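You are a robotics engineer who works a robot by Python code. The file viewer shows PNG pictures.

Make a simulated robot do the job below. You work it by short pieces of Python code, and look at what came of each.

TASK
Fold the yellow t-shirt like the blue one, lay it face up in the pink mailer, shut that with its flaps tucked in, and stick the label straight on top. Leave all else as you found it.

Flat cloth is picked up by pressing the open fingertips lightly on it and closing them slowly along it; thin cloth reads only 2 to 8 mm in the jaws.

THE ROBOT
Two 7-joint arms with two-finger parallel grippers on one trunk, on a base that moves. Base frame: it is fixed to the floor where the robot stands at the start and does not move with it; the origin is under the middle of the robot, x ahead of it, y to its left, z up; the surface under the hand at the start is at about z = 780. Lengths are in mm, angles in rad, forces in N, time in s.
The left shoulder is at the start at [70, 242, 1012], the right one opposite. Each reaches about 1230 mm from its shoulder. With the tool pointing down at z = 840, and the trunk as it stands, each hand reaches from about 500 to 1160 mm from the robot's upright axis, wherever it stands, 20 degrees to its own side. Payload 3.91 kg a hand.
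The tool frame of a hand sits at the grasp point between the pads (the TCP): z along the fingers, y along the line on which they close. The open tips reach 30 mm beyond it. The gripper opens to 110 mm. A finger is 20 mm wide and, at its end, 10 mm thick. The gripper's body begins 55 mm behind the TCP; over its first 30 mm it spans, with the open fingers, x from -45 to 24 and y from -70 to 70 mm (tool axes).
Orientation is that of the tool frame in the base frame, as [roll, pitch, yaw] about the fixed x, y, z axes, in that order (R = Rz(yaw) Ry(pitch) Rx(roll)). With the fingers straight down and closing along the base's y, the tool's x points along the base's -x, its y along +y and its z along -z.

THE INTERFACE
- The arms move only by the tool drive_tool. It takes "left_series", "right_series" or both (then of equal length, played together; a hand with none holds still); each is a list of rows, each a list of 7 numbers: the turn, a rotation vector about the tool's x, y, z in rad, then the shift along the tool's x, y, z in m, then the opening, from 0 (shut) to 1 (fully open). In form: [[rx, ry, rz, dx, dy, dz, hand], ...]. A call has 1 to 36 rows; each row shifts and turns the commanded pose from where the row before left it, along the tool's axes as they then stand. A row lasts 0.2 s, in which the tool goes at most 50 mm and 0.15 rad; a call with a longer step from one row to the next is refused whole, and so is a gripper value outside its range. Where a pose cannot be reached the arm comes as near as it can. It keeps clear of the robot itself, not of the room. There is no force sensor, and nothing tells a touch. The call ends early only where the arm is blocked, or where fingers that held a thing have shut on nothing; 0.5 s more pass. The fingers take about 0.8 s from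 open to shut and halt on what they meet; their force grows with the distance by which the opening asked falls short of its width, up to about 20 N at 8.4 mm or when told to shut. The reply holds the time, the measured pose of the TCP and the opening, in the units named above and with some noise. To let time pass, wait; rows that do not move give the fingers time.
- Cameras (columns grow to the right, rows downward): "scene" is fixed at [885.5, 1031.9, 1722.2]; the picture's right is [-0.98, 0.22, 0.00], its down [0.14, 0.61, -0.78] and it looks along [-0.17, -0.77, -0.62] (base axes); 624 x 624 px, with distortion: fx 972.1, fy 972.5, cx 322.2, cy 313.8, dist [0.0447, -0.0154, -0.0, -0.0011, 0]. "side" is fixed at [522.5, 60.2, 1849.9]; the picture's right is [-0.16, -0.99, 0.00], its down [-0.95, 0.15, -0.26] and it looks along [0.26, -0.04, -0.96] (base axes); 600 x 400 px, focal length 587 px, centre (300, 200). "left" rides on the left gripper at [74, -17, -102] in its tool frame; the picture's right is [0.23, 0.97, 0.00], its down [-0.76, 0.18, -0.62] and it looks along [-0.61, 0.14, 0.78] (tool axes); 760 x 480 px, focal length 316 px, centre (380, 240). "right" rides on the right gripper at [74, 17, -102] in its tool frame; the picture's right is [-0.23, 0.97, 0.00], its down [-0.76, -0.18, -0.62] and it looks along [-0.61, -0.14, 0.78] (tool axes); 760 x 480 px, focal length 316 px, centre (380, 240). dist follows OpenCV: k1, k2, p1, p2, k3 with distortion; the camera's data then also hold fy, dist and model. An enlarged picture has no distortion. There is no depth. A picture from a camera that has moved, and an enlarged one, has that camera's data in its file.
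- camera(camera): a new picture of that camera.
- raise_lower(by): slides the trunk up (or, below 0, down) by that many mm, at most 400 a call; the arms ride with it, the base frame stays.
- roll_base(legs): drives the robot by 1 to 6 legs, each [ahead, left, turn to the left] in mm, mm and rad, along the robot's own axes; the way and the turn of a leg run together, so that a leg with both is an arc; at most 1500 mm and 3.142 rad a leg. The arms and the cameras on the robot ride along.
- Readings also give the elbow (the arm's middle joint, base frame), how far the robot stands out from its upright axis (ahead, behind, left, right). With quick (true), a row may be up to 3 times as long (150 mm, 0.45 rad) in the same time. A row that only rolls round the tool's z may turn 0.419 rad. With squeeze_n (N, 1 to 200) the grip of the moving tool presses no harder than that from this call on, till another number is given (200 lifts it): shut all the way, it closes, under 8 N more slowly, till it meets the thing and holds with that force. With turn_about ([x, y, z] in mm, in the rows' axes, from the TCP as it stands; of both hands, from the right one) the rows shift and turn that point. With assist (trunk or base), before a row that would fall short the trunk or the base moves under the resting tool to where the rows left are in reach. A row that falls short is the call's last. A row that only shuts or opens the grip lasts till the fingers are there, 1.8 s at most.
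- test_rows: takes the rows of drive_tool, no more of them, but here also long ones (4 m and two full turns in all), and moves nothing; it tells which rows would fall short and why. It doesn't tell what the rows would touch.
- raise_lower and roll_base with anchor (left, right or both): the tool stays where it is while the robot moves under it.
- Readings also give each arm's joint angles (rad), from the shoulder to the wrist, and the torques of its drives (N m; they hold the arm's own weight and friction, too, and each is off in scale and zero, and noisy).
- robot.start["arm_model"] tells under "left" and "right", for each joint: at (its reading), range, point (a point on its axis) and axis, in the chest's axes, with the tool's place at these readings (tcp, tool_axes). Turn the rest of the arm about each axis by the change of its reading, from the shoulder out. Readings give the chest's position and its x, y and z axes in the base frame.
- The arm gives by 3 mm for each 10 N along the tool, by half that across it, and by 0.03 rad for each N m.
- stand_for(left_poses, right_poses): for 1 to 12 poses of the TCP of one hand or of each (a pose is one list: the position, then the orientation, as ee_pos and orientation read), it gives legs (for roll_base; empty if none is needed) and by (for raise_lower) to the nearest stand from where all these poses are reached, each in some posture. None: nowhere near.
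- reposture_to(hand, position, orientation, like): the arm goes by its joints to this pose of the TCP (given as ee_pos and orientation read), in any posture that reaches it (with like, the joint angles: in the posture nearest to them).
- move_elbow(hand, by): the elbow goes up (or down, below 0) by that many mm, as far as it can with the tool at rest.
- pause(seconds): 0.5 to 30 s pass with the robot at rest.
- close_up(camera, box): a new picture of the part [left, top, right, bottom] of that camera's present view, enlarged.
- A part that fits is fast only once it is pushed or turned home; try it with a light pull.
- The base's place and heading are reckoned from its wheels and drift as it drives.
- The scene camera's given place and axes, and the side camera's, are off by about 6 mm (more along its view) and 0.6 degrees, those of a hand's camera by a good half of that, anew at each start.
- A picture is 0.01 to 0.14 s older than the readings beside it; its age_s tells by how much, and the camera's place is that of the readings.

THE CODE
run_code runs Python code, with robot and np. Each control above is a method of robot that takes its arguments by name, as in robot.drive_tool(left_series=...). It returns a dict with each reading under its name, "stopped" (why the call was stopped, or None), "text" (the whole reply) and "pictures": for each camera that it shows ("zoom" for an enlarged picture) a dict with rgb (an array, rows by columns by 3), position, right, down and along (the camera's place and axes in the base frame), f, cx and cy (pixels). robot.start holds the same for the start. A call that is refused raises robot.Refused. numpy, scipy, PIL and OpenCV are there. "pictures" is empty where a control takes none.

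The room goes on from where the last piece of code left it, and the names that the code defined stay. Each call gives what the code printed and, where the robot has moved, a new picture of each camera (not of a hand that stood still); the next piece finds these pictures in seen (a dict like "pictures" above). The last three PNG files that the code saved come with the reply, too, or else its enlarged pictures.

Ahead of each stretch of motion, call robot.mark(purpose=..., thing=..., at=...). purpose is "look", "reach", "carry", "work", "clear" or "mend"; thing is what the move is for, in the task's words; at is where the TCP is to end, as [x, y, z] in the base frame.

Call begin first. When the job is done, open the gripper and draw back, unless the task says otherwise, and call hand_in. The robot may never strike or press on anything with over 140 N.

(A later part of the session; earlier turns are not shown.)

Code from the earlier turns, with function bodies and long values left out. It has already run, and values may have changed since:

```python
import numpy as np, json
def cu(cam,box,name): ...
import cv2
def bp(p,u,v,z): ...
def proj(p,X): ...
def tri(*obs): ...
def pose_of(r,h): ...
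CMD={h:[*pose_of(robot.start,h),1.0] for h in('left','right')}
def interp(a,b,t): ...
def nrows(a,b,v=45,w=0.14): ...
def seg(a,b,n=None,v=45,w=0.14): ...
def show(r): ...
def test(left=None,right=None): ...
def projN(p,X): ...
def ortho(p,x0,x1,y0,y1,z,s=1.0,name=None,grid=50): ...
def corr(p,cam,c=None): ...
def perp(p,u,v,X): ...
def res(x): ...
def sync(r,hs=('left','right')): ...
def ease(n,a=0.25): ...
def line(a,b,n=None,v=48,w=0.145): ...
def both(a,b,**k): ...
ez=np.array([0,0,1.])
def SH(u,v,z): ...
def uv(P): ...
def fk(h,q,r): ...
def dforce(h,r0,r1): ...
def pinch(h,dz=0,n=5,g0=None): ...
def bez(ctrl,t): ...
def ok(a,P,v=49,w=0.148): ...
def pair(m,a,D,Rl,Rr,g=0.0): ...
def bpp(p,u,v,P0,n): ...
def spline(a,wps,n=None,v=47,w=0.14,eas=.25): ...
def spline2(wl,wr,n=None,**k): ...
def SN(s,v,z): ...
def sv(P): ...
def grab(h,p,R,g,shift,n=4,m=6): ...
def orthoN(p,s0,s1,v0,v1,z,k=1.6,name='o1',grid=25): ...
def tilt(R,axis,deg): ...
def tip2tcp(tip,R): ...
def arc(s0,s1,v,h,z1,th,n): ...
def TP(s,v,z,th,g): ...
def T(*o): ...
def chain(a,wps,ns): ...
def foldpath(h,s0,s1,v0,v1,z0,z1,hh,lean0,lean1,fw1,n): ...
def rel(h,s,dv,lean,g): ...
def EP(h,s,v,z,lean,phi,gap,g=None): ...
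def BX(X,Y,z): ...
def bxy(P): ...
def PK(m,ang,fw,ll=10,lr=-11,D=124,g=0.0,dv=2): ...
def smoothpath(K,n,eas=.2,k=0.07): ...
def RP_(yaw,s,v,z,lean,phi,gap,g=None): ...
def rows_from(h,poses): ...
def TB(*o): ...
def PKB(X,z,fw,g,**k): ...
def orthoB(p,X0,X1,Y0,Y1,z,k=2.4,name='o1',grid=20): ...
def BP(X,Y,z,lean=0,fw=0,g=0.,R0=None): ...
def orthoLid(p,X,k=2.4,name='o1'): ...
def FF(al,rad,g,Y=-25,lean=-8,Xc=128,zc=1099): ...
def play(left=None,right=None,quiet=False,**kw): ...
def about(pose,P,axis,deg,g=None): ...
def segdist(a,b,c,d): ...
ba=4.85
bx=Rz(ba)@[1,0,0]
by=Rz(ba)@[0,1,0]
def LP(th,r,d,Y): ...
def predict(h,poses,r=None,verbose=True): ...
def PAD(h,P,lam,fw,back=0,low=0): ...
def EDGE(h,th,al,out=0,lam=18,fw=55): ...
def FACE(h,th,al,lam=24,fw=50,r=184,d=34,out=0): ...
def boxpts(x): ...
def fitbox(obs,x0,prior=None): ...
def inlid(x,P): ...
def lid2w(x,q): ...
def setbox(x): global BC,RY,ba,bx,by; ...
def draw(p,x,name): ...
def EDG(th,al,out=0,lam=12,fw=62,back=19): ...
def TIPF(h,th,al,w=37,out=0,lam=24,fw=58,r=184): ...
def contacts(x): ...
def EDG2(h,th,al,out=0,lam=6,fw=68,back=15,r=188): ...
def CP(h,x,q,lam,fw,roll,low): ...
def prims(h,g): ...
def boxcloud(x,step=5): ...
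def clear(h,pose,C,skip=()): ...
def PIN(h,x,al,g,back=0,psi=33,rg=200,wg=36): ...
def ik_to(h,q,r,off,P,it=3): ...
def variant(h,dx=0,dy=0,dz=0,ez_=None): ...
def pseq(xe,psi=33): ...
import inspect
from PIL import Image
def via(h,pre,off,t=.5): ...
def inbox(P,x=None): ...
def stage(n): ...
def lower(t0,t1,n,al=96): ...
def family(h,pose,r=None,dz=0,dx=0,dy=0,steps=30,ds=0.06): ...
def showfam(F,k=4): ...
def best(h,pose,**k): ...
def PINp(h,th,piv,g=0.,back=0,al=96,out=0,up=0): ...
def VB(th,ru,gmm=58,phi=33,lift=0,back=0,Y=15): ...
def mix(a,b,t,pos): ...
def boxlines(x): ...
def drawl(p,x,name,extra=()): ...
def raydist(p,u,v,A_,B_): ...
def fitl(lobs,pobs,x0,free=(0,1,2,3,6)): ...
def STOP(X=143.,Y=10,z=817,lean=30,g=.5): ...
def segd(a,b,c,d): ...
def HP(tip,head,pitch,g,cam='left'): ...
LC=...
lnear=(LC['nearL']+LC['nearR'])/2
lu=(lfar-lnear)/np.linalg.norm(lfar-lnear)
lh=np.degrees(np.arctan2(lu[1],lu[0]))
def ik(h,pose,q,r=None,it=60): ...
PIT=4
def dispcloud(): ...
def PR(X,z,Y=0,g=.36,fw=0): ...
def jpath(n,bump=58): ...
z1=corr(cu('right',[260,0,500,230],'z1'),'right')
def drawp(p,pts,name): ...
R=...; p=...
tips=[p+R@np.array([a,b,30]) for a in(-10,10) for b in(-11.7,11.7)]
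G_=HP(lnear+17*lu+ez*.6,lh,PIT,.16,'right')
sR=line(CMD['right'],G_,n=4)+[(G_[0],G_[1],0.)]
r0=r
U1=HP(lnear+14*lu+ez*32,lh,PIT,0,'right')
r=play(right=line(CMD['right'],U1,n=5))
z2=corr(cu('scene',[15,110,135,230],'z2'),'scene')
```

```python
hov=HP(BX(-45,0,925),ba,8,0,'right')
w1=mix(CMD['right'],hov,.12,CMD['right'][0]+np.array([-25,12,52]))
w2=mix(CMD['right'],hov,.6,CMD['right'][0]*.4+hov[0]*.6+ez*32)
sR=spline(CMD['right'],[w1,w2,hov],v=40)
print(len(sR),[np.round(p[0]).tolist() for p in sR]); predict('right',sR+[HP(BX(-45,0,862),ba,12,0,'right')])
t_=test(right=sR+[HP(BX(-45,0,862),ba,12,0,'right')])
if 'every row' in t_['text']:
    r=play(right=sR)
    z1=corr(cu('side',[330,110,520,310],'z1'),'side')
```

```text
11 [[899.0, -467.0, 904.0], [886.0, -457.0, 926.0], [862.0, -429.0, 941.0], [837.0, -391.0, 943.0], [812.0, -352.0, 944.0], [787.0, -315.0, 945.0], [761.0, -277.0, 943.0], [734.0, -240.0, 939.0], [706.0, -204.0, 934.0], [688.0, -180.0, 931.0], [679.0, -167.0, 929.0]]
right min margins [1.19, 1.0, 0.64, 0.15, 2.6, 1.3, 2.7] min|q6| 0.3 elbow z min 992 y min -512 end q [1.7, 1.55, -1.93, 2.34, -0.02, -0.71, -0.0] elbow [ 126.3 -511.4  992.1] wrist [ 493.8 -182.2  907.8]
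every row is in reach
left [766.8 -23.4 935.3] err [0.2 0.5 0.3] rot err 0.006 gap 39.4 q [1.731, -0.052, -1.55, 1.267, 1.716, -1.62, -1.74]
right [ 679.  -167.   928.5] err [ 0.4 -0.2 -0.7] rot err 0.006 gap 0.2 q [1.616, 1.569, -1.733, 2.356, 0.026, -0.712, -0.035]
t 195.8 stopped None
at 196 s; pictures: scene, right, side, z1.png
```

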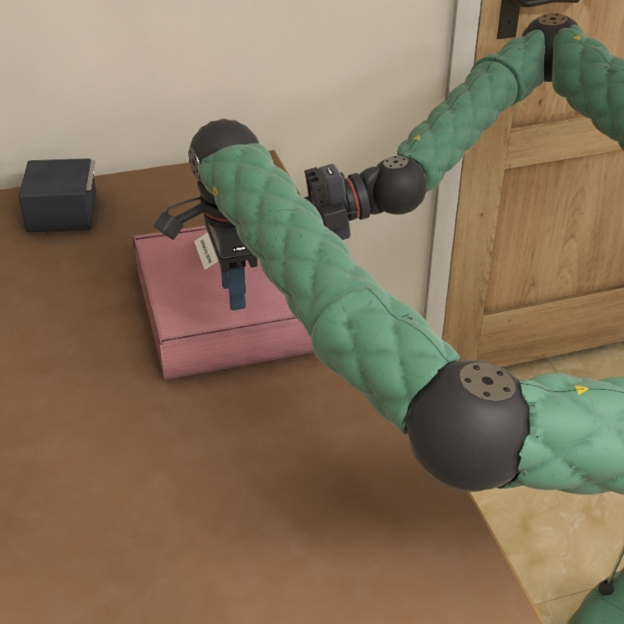

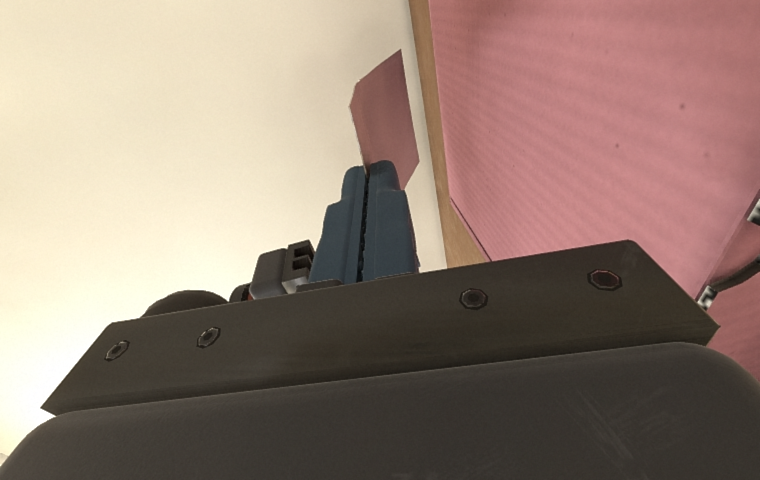

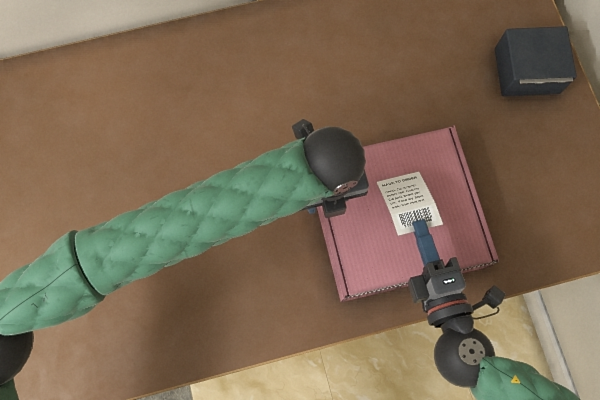

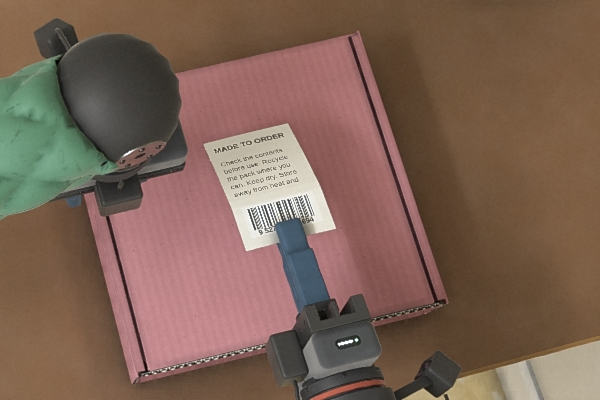

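```python
z2=corr(cu('side',[370,165,450,245],'z2'),'side'); z3=corr(cu('right',[300,30,470,200],'z3'),'right'); z4=corr(cu('side',[420,110,520,290],'z4'),'side')
```

```text
at 196 s; pictures: z2.png, z3.png, z4.png
```

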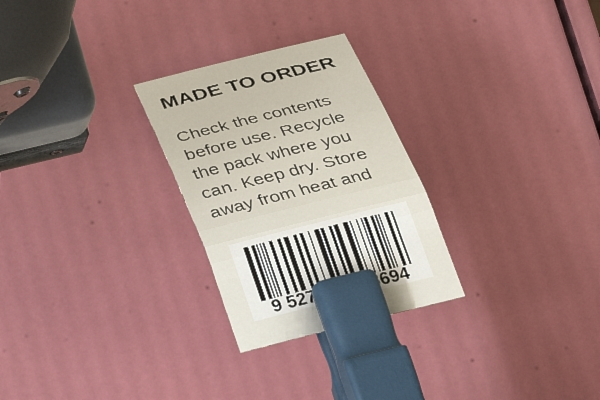

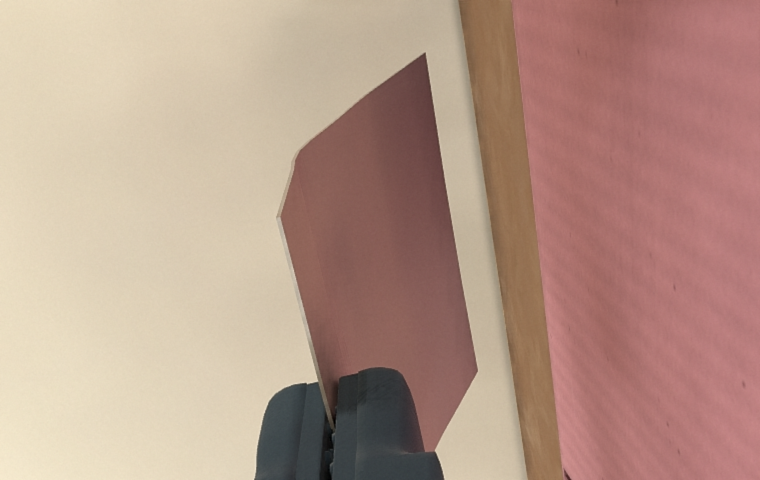

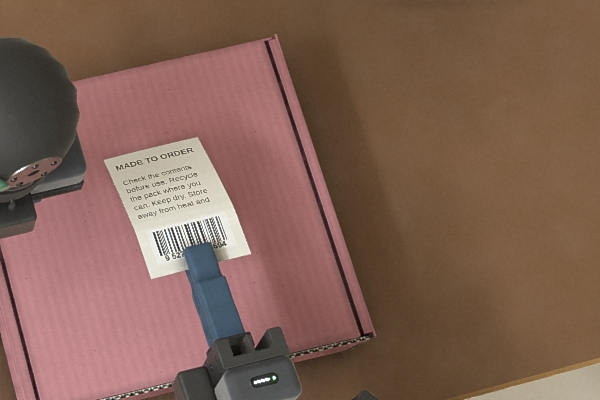

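```python
T={}
for n,o in [('farR',[(z2,345,34),(z3,426,53)]),('farL',[(z2,134,85),(z3,478,371)]),('nearR',[(z2,465,296),(z3,279,217)]),('kinkR',[(z2,428,198),(z3,298,154)])]:
    T[n],e=tri(*o); print(n,np.round(bxy(T[n]),1),e)
def hd(a,b): d=b-a; return round(float(np.degrees(np.arctan2(d[1],d[0]))),2)
zf=(T['farR'][2]+T['farL'][2])/2
print('far edge',hd(bp(z2,345,34,zf),bp(z2,134,85,zf))-90,'near edge',hd(bp(z2,465,296,T['nearR'][2]),bp(z2,240,352,T['nearR'][2]))-90,'right edge',hd(T['nearR'],T['farR']))
print('nearL',np.round(bxy(bp(z2,240,352,T['nearR'][2])),1))
B_={n:bp(z1,u,v,845) for n,u,v in [('BR',357,32),('FR',448,304),('FL',132,384),('slotBR',350,38),('slotFR',436,301),('slotFL',145,371),('slotL',107,218),('fwL',141,379),('fwR',441,303),('hL',182,71),('hR',348,34)]}
for n in B_: print(n,np.round(bxy(B_[n]),1))
print('right slot',hd(B_['slotFR'],B_['slotBR']),'left slot',hd(B_['slotFL'],B_['slotL']),'front',hd(B_['fwR'],B_['fwL'])-90,'back',hd(B_['hR'],B_['hL'])-90,'ba',ba)
```

```text
farR [ 48.1 -37.3 885.4] [1.1, 1.1]
farL [ 47.7  38.8 885.6] [1.2, 1.2]
nearR [-57.4 -38.1 924.9] [0.3, 0.3]
kinkR [-22.1 -37.8 919.7] [0.4, 0.4]
far edge 4.769999999999996 near edge 4.799999999999997 right edge 5.21
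nearL [-57.4  37.7 924.9]
BR [ 128.9 -138.1  845. ]
FR [-131.6 -135.4  845. ]
FL [-131.1  147.6  845. ]
slotBR [ 124.8 -130.   845. ]
slotFR [-126.5 -126.2  845. ]
slotFL [-123.2  133.9  845. ]
slotL [ 14.4 131.  845. ]
fwL [-128.9  139.   845. ]
fwR [-129.3 -129.8  845. ]
hL [131.4  29.  845. ]
hR [ 129.1 -129.4  845. ]
right slot 3.94 left slot 3.57 front 4.730000000000004 back 3.9399999999999977 ba 4.8
at 196 s; pictures: none, as the robot has not moved
```

```python
def darkline(p,a,b,w=6,z=845):
    im=p['rgb'].astype(float).sum(2); P=[]
    for t in np.linspace(.04,.96,40):
        u=a[0]+(b[0]-a[0])*t; v=int(round(a[1]+(b[1]-a[1])*t)); us=np.arange(int(u)-w,int(u)+w+1); y=im[v,us]; wt=np.maximum(0,(y.max()+y.min())/2-y)
        P.append(bp(p,(us*wt).sum()/wt.sum(),v,z))
    P=np.array(P); k=np.polyfit(P[:,0],P[:,1],1); return round(float(np.degrees(np.arctan(k[0]))),2),np.round(bxy(P.mean(0)),1),round(float(np.std(P[:,1]-np.polyval(k,P[:,0]))),2)
print('right slot',darkline(z1,(351,40),(436,299)),darkline(z4,(267,43),(363,335)))
print('left slot',darkline(z1,(107,218),(145,369)))
pL=corr(robot.camera(camera='left')['pictures']['left'],'left'); print('left slot, hand cam',darkline(pL,(423,2),(349,292)))
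```

```text
right slot (3.95, array([  -3.6, -127.7,  845. ]), 0.11) (3.97, array([  -4.1, -127.7,  845. ]), 0.09)
left slot (3.95, array([-54.6, 131.6, 845. ]), 0.12)
left slot, hand cam (4.03, array([ 14.3, 131.4, 845. ]), 0.05)
at 196 s; pictures: none, as the robot has not moved
```

```python
c=BX(0,2,0); xs=np.array([c[0],c[1],3.97,-.6,90,90,90]); setbox(xs); ZL=845.6
XF=54.5
def LAY(h,p,g=0.,dx=0): return HP(BX(XF-np.sqrt(100.9**2-h*h)+dx,0,ZL+h+.6),ba,p,g,'right')
A1=LAY(46,8.5,dx=-2.5)
sR=seg(CMD['right'],A1,n=3)+[LAY(39,9.5,dx=-.5),LAY(32,11.5),LAY(25,14),LAY(18.5,16.5),LAY(14.5,18,dx=.4),LAY(13.5,18,dx=.5)]
hovL=PR(37,870)
sL=[tuple(CMD['left'])]*4+spline(CMD['left'],[PR(35,893,Y=25),hovL],n=7)
print(len(sL),len(sR),[np.round(bxy(p[0]+30*p[1][:,2])).tolist() for p in sR])
C=boxcloud(xs); C={k:C[k] for k in('lid','walls')}; print(clear('right',sR[-1],C))
t_=test(left=sL+[PR(37,842)],right=sR+[sR[-1]]*(len(sL)+1-len(sR)))
if 'every row' in t_['text']:
    r=play(left=sL,right=sR)
    z1=corr(cu('scene',[160,200,310,330],'z1'),'scene')
```

```text
11 9 [[-43.0, -2.0, 914.0], [-40.0, -1.0, 903.0], [-38.0, -0.0, 892.0], [-39.0, 0.0, 885.0], [-41.0, -0.0, 878.0], [-43.0, 0.0, 871.0], [-45.0, -0.0, 865.0], [-45.0, -0.0, 861.0], [-45.0, 0.0, 860.0]]
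[(2.9, 'f+', 'lid'), (4.9, 'F+', 'lid')]
every row is in reach
left [ 789.1 -156.   899.5] err [-0.6 -0.1 -0.5] rot err 0.007 gap 39.4 q [1.693, -0.353, -1.571, 0.834, 1.681, -1.607, -1.892]
right [ 680.  -163.3  868.4] err [ 0.5  0.3 -0.6] rot err 0.005 gap 0.2 q [1.569, 1.538, -1.751, 2.339, 0.192, -0.749, -0.155]
t 198.4 stopped None
at 198 s; pictures: scene, right, left, side, z1.png
```

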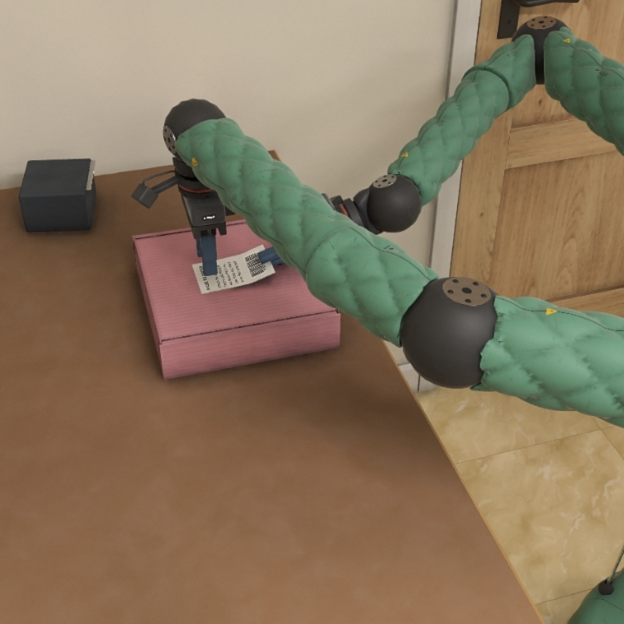

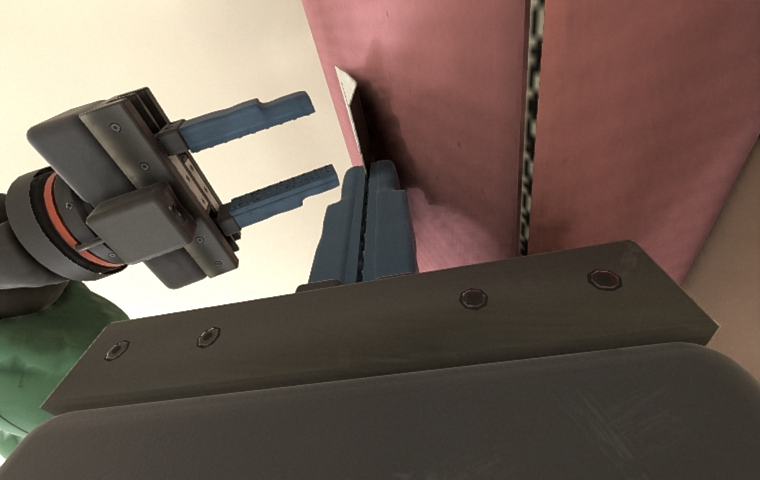

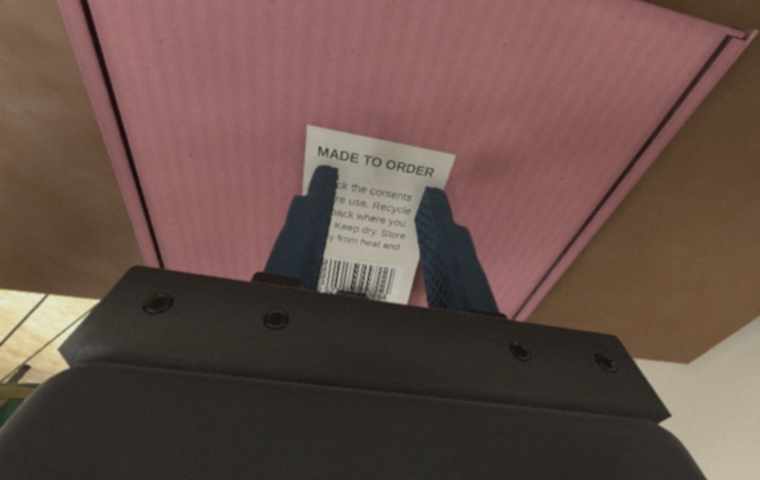

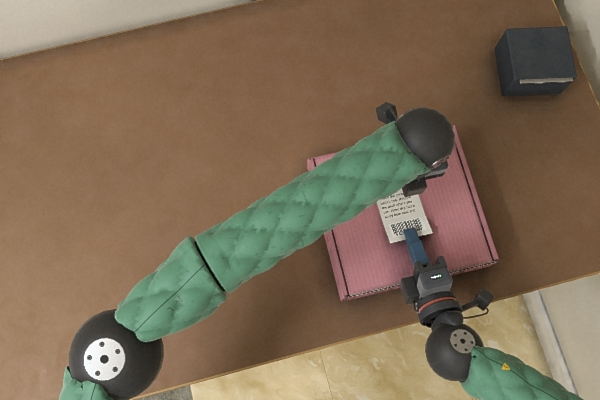

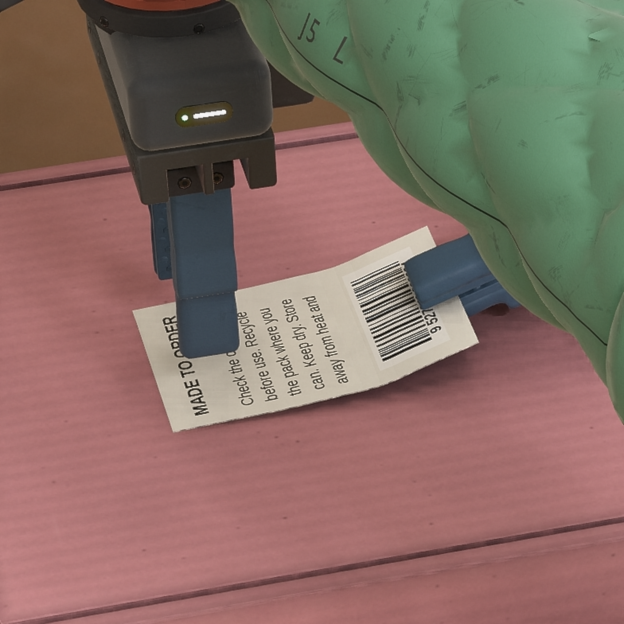

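```python
pL=corr(seen['left'],'left'); z2=corr(cu('left',[280,100,480,226],'z2'),'left')
print('slots',darkline(pL,(87,2),(160,265)),darkline(pL,(728,40),(512,318)))
a,b=bp(pL,456,155,845.8),bp(pL,307,125,845.8); print('far edge',hd(a,b)-90,np.round(bxy(a),1),np.round(bxy(b),1))
a,b=bp(z1,133,310,845.8),bp(z1,173,432,845.8); print('scene far edge',hd(a,b)-90,np.round(bxy(a),1),np.round(bxy(b),1))
```

```text
slots (4.1, array([ 22.4, 127.9, 845. ]), 0.03) (4.03, array([  49.7, -128.7,  845. ]), 0.07)
far edge 4.590000000000003 [ 52.3 -36.2 845.8] [ 51.5  39.6 845.8]
scene far edge 4.079999999999998 [ 54.7 -37.6 845.8] [ 54.5  39.  845.8]
at 198 s; pictures: z2.png
```

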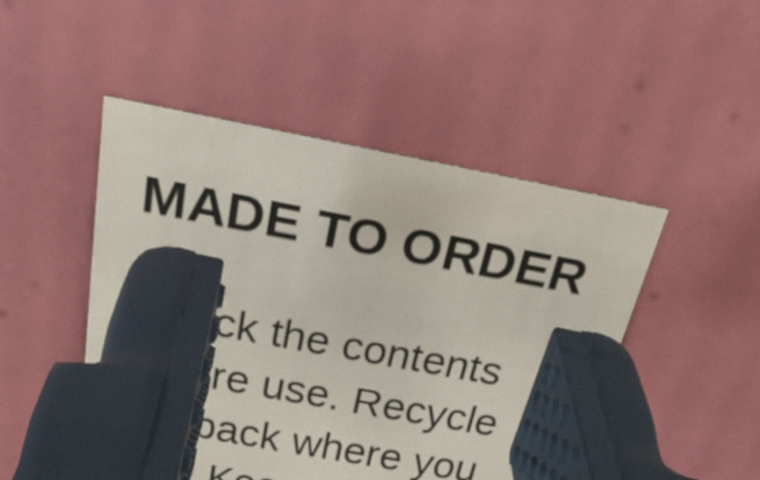

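```python
r0=r
robot.mark(purpose='work',thing='label (press on)',at=[float(v) for v in PR(37,842.5)[0]])
r=play(left=[PR(37,z) for z in (859,850,845.5,842.5)]); print(dforce('left',r0,r))
z1=corr(cu('scene',[160,200,350,360],'z1'),'scene')
```

```text
left [ 789.1 -155.7  876.2] err [-0.6  0.2  3.7] rot err 0.007 gap 39.6 q [1.665, -0.351, -1.58, 0.841, 1.658, -1.588, -1.887]
right [ 679.8 -163.2  868.8] err [ 0.3  0.4 -0.2] rot err 0.004 gap 0.2 q [1.569, 1.536, -1.751, 2.339, 0.19, -0.747, -0.154]
t 199.4 stopped None
[-0.4  0.9  7.2]
at 199 s; pictures: scene, left, side, z1.png
```

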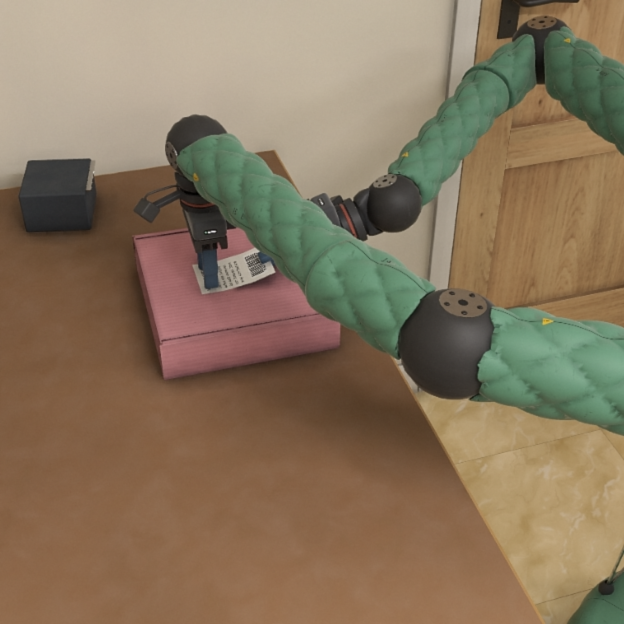

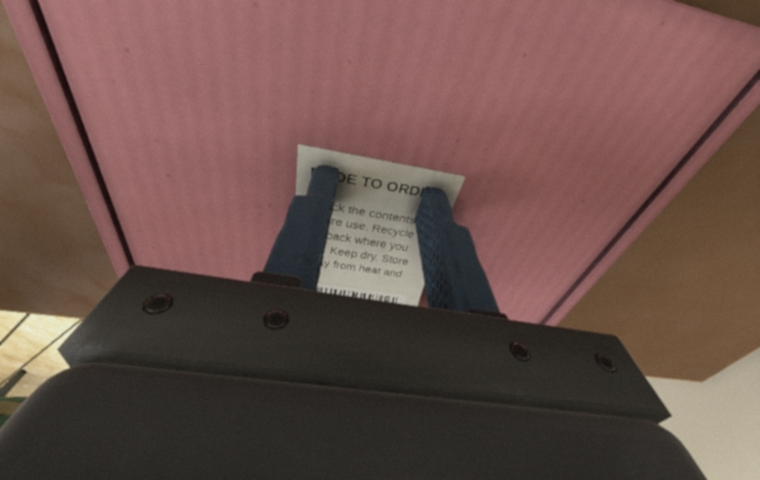

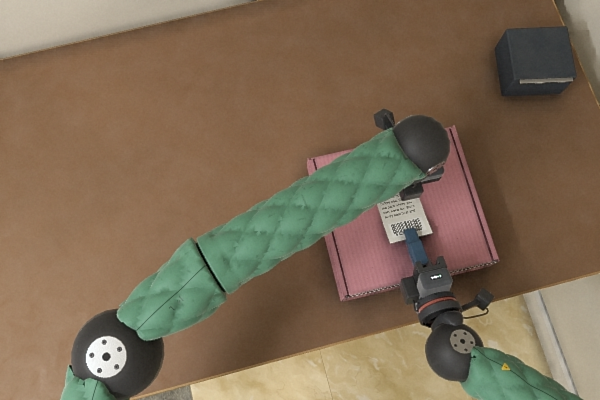

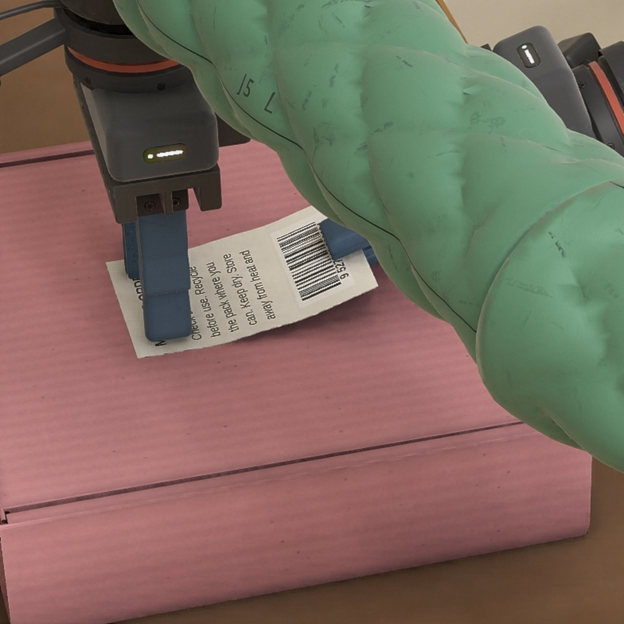

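```python
p,R,_=CMD['right']
a1=(p+ez*3.5+bx*.6,R,0.); a2=(p+ez*5.5+bx*.6,R,.13); a3=(p+ez*6-bx*10,R,.13); a4=(p+ez*9-bx*26,R,.13)
rest=HP([700,-400,975],ba-6,22,1.,'right')
w=mix(a4,rest,.25,a4[0]-bx*12+ez*48-by*30); w=(w[0],w[1],.25)
sR=[a1,a2,a2,a3,a4]+spline(a4,[w,rest])
C['disp']=dispcloud()[0]
print([clear('right',q,C)[0][0] for q in sR]); predict('right',sR)
t_=test(right=sR)
if 'every row' in t_['text']:
    robot.mark(purpose='clear',thing='label',at=[float(v) for v in rest[0]])
    r=play(right=sR)
    z1=corr(cu('scene',[160,200,350,360],'z1'),'scene')
```

```text
[6.5, 1.3, 1.3, 2.0, 5.3, 18.9, 41.4, 51.7, 56.4, 64.7, 93.7, 108.5]
right min margins [1.33, 0.81, 0.82, 0.12, 1.84, 1.25, 2.07] min|q6| 0.6 elbow z min 994 y min -514 end q [1.63, 1.76, -1.51, 2.07, 1.02, -0.6, -0.93] elbow [  13.2 -510.1  999. ] wrist [ 496.2 -392.8 1057.5]
every row is in reach
left [ 789.  -155.7  875.4] err [-0.7  0.2  2.9] rot err 0.006 gap 39.4 q [1.663, -0.351, -1.58, 0.84, 1.658, -1.588, -1.888]
right [ 672.1 -399.3  986. ] err [-0.1 -0.3 -0.2] rot err 0.004 gap 110.0 q [1.613, 1.761, -1.496, 2.066, 1.021, -0.593, -0.93]
t 202.2 stopped None
at 202 s; pictures: scene, right, side, z1.png
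```

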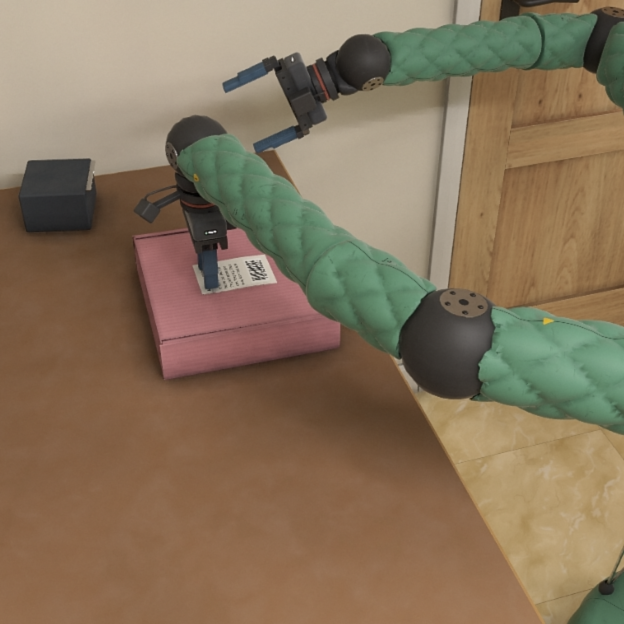

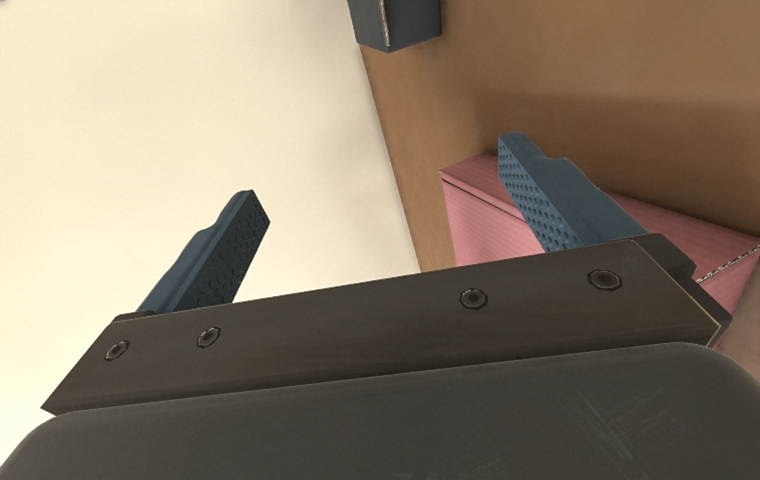

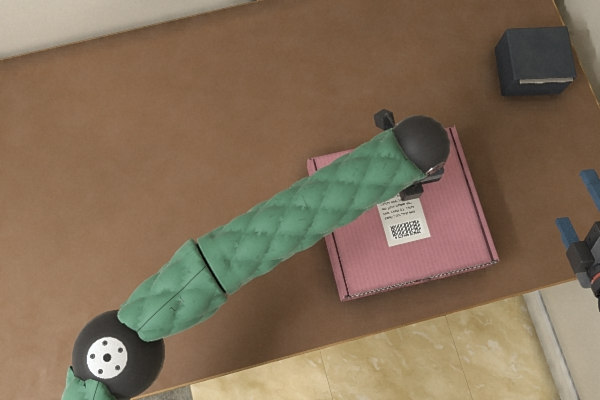

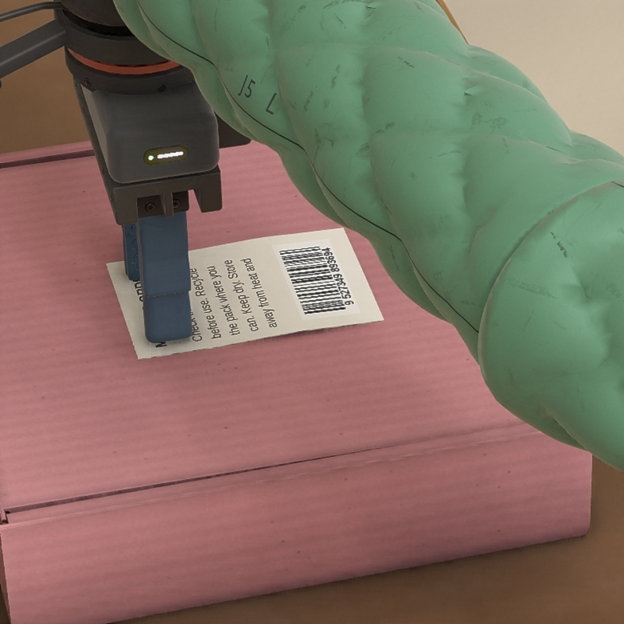

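```python
robot.mark(purpose='work',thing='label (press on)',at=[float(v) for v in PR(-43,841.5)[0]])
r0=r
r=play(left=[PR(35,850),PR(16,855),PR(-1,852),PR(-3,846),PR(-3,842.3)]); print(dforce('left',r0,r))
z1=corr(cu('scene',[160,200,350,360],'z1'),'scene')
r=play(left=[PR(-5,850),PR(-23,855),PR(-41,852),PR(-43,846),PR(-43,841.8)]); print(dforce('left',r0,r))
z2=corr(cu('scene',[160,200,350,360],'z2'),'scene')
```

```text
left [ 749.1 -158.   874.7] err [-0.7  0.7  2.4] rot err 0.005 gap 39.0 q [1.676, -0.314, -1.592, 0.983, 1.676, -1.573, -1.784]
right [ 672.1 -398.9  986.1] err [-0.1  0.1 -0.1] rot err 0.003 gap 110.0 q [1.644, 1.761, -1.522, 2.068, 1.016, -0.6, -0.929]
t 203.6 stopped None
[ 2.1 -1.4 -3.3]
left [ 708.9 -161.2  873.7] err [-1.   0.3  1.9] rot err 0.006 gap 39.4 q [1.681, -0.293, -1.592, 1.094, 1.682, -1.564, -1.693]
right [ 671.9 -398.8  986.3] err [-0.3  0.2  0.1] rot err 0.003 gap 110.0 q [1.644, 1.761, -1.522, 2.068, 1.018, -0.6, -0.93]
t 205.0 stopped None
[ 1.  -0.3 -2.3]
at 205 s; pictures: scene, left, side, z1.png, z2.png
```

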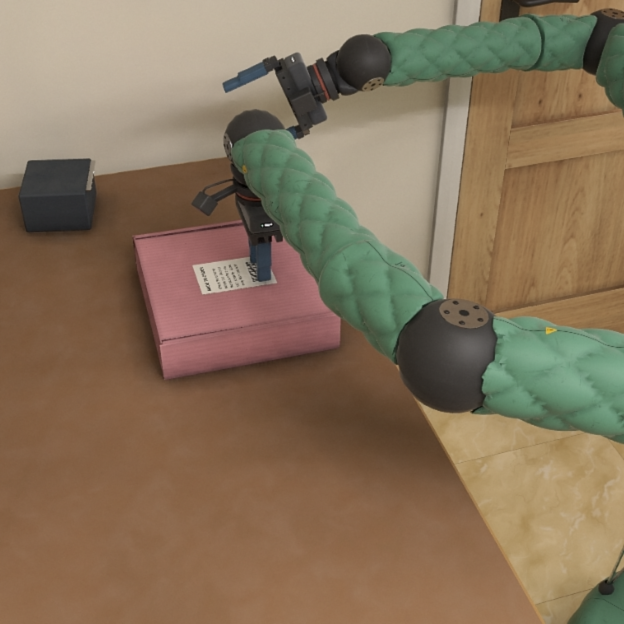

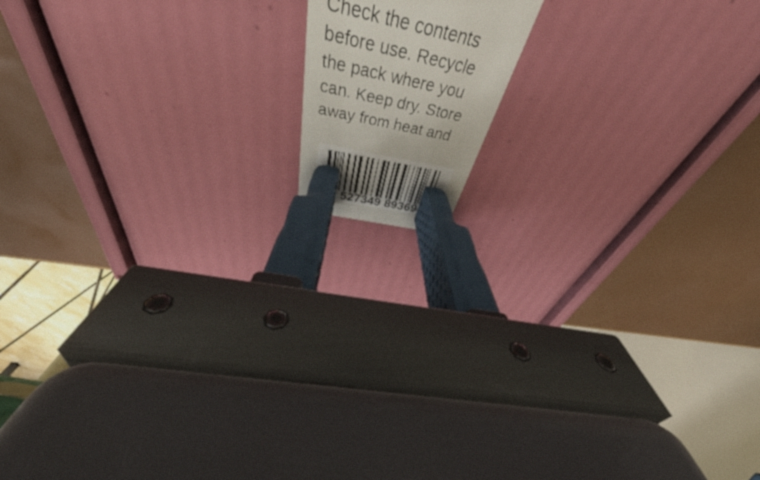

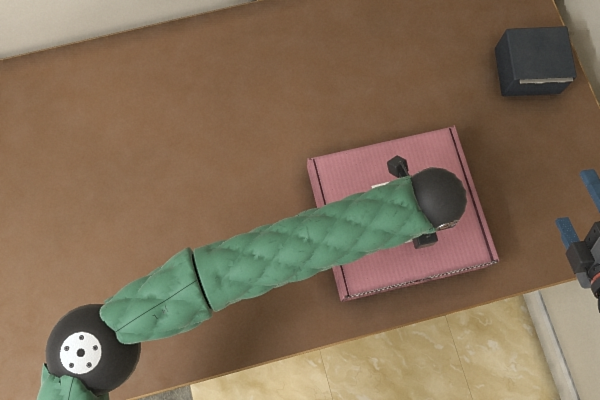

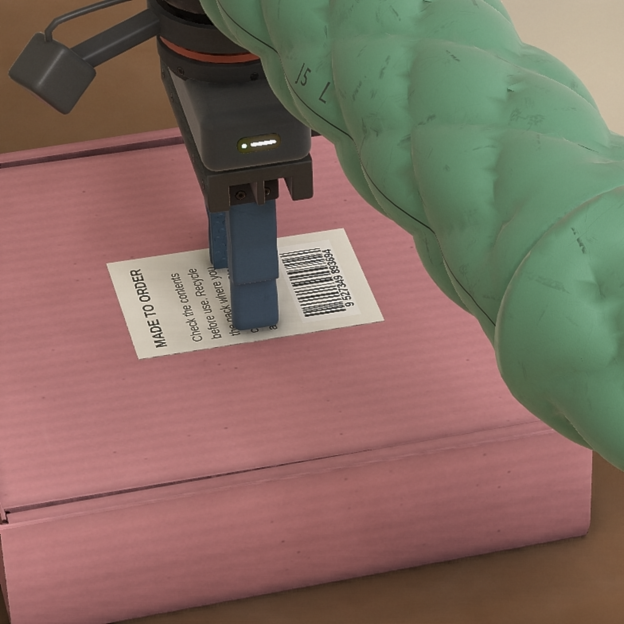

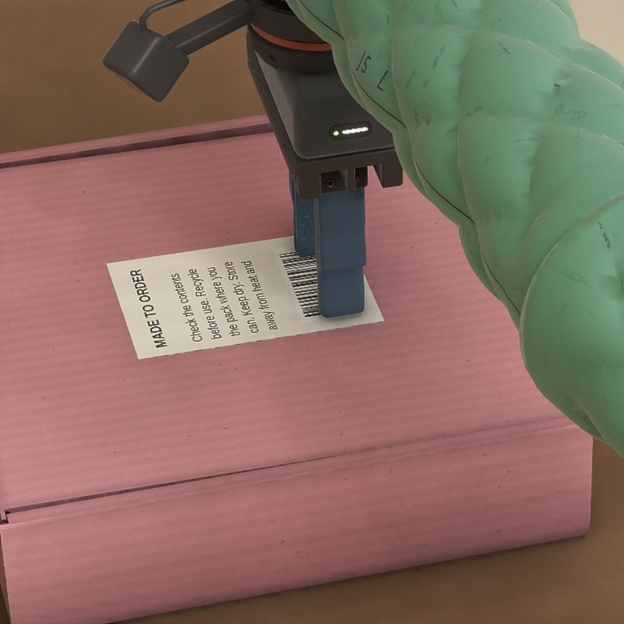

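```python
restL=(np.array([640.,150,1010]),tilt(CMD['left'][1],-by,15),1.)
up1=PR(-43,856)
w=mix(up1,restL,.15,up1[0]+ez*60+by*20); w=(w[0],w[1],.5)
sL=[PR(-43,847),up1]+spline(up1,[w,restL])
predict('left',sL); t_=test(left=sL)
if 'every row' in t_['text']:
    robot.mark(purpose='clear',thing='label on the pink mailer',at=[float(v) for v in restL[0]])
    r=play(left=sL)
    z1=corr(cu('side',[290,110,520,310],'z1'),'side'); z2=corr(cu('scene',[125,190,350,400],'z2'),'scene'); z3=corr(cu('scene',[185,235,290,310],'z3'),'scene')
```

```text
left min margins [1.09, 0.11, 0.98, 0.6, 1.16, 0.39, 1.31] min|q6| 1.57 elbow z min 1063 y min 321 end q [1.87, 0.32, -1.52, 1.91, 1.63, -1.62, -1.48] elbow [ 573.7  646.4 1169.6] wrist [ 591.   146.6 1193.6]
every row is in reach
left [ 641.2  151.2 1010.8] err [1.2 1.2 0.8] rot err 0.010 gap 110.0 q [1.873, 0.312, -1.52, 1.915, 1.627, -1.627, -1.482]
right [ 672.4 -399.2  985.5] err [ 0.2 -0.2 -0.7] rot err 0.004 gap 110.0 q [1.641, 1.761, -1.525, 2.063, 1.021, -0.592, -0.934]
t 207.9 stopped None
at 208 s; pictures: scene, left, side, z1.png, z2.png, z3.png
```

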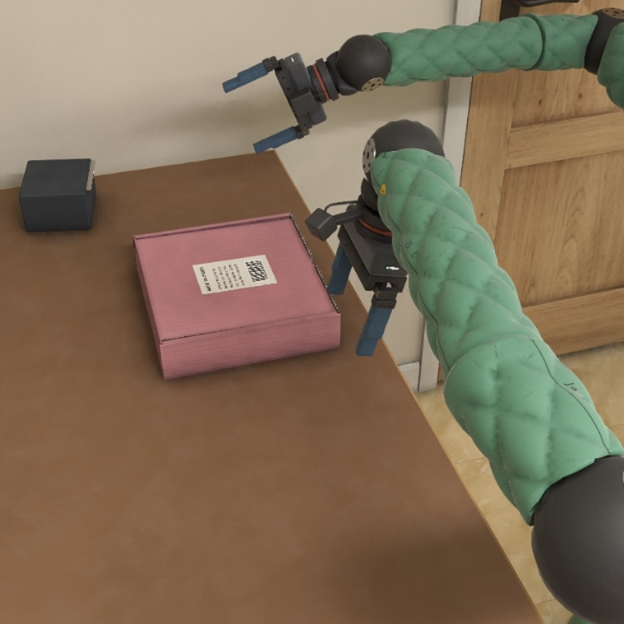

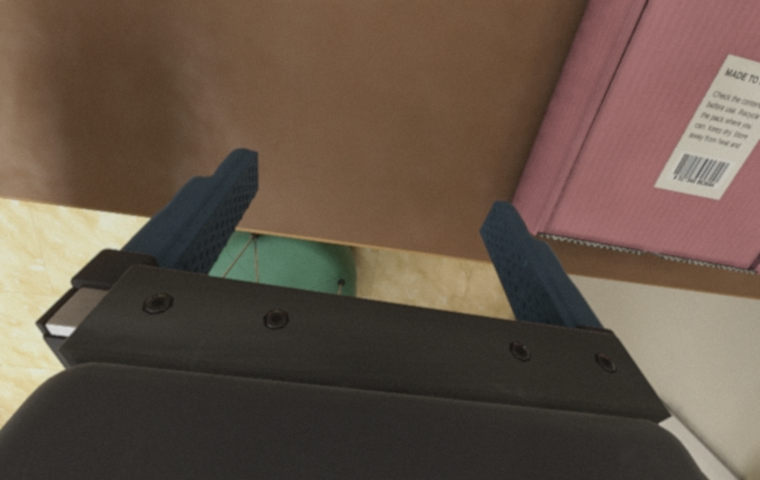

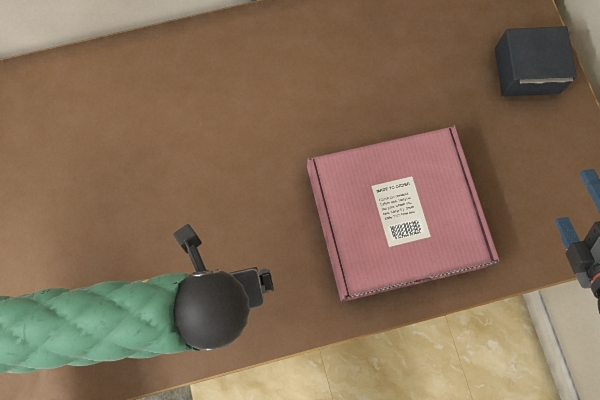

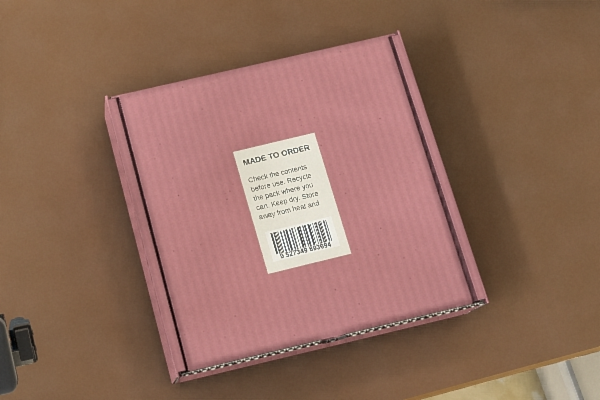

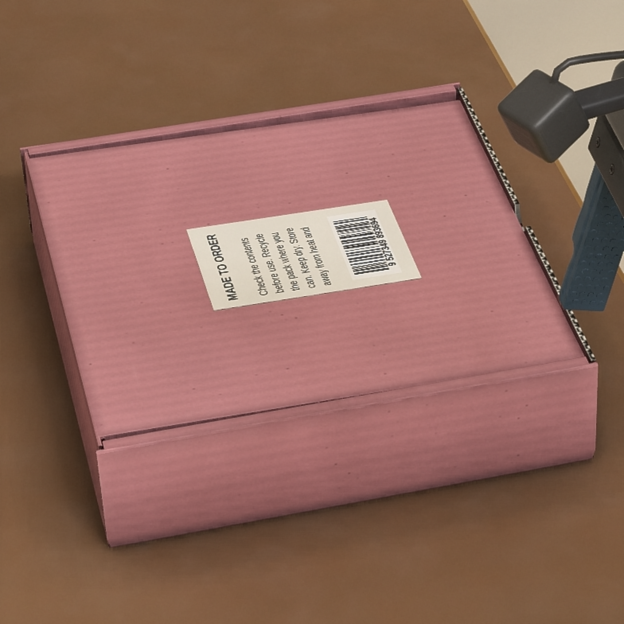

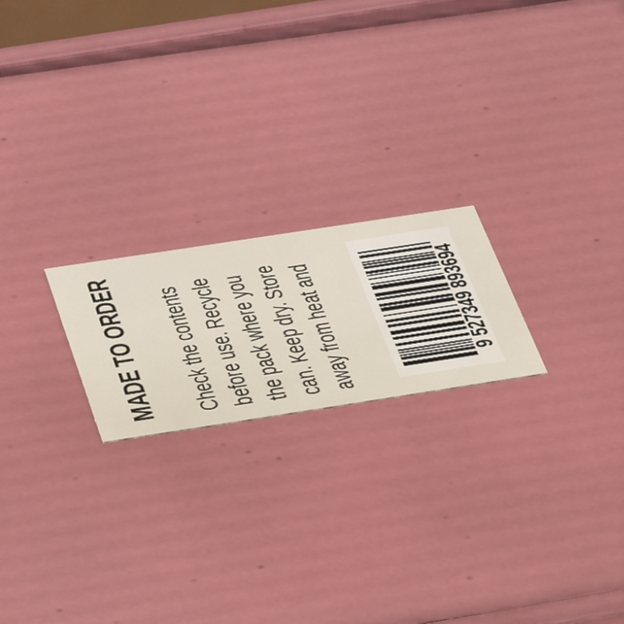

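```python
fl,fr,nl,nr=[bp(z1,u,v,z) for u,v,z in ((233.5,151.5,845),(315,132.5,845),(268,273.5,843.5),(350.5,254,843.5))]
print('label headings',hd(nl,fl),hd(nr,fr),round(hd(fr,fl)-90,2),round(hd(nr,nl)-90,2),'centre',np.round(bxy((fl+fr+nl+nr)/4),1))
print('seams',darkline(z1,(118,100),(187,369),w=5),darkline(z1,(391,38),(474,298),w=6))
Cn=[bp(z1,u,v,845) for u,v in((106,96),(399,31),(489,303),(173,384))]; print('mailer centre',np.round(np.mean(Cn,0),1),'start (747,-159.5)')
s0=robot.start['pictures']['side']['rgb']; s1=robot.camera(camera='side')['pictures']['side']['rgb']
Image.fromarray(np.vstack([s0,s1])).save('cmp.png')
```

```text
label headings 4.21 3.67 4.27 4.07 centre [ -2.6   0.8 844.2]
seams (3.98, array([ -1.8, 128.5, 845. ]), 0.08) (3.66, array([  -0.2, -129.4,  845. ]), 0.13)
mailer centre [ 753.1 -158.5  845. ] start (747,-159.5)
at 208 s; pictures: cmp.png
```

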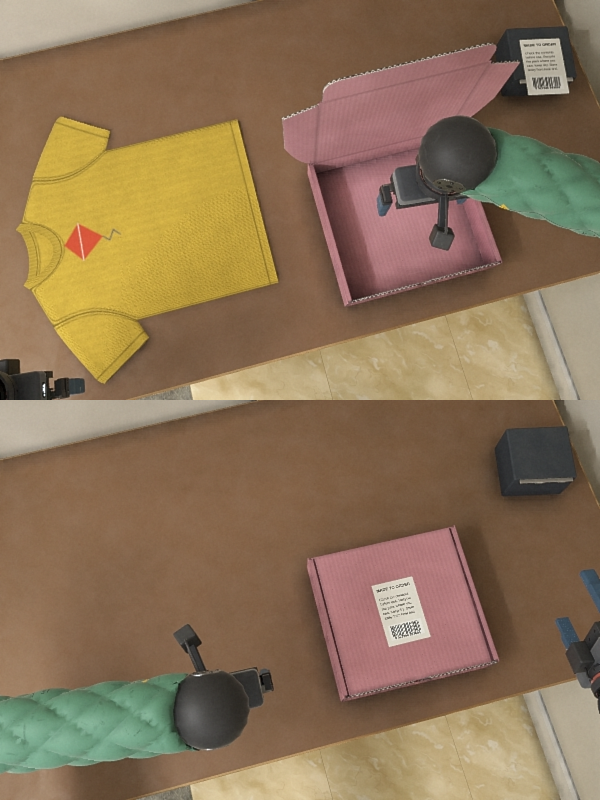

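Request:
hand_in()

```text
Handed in.
```

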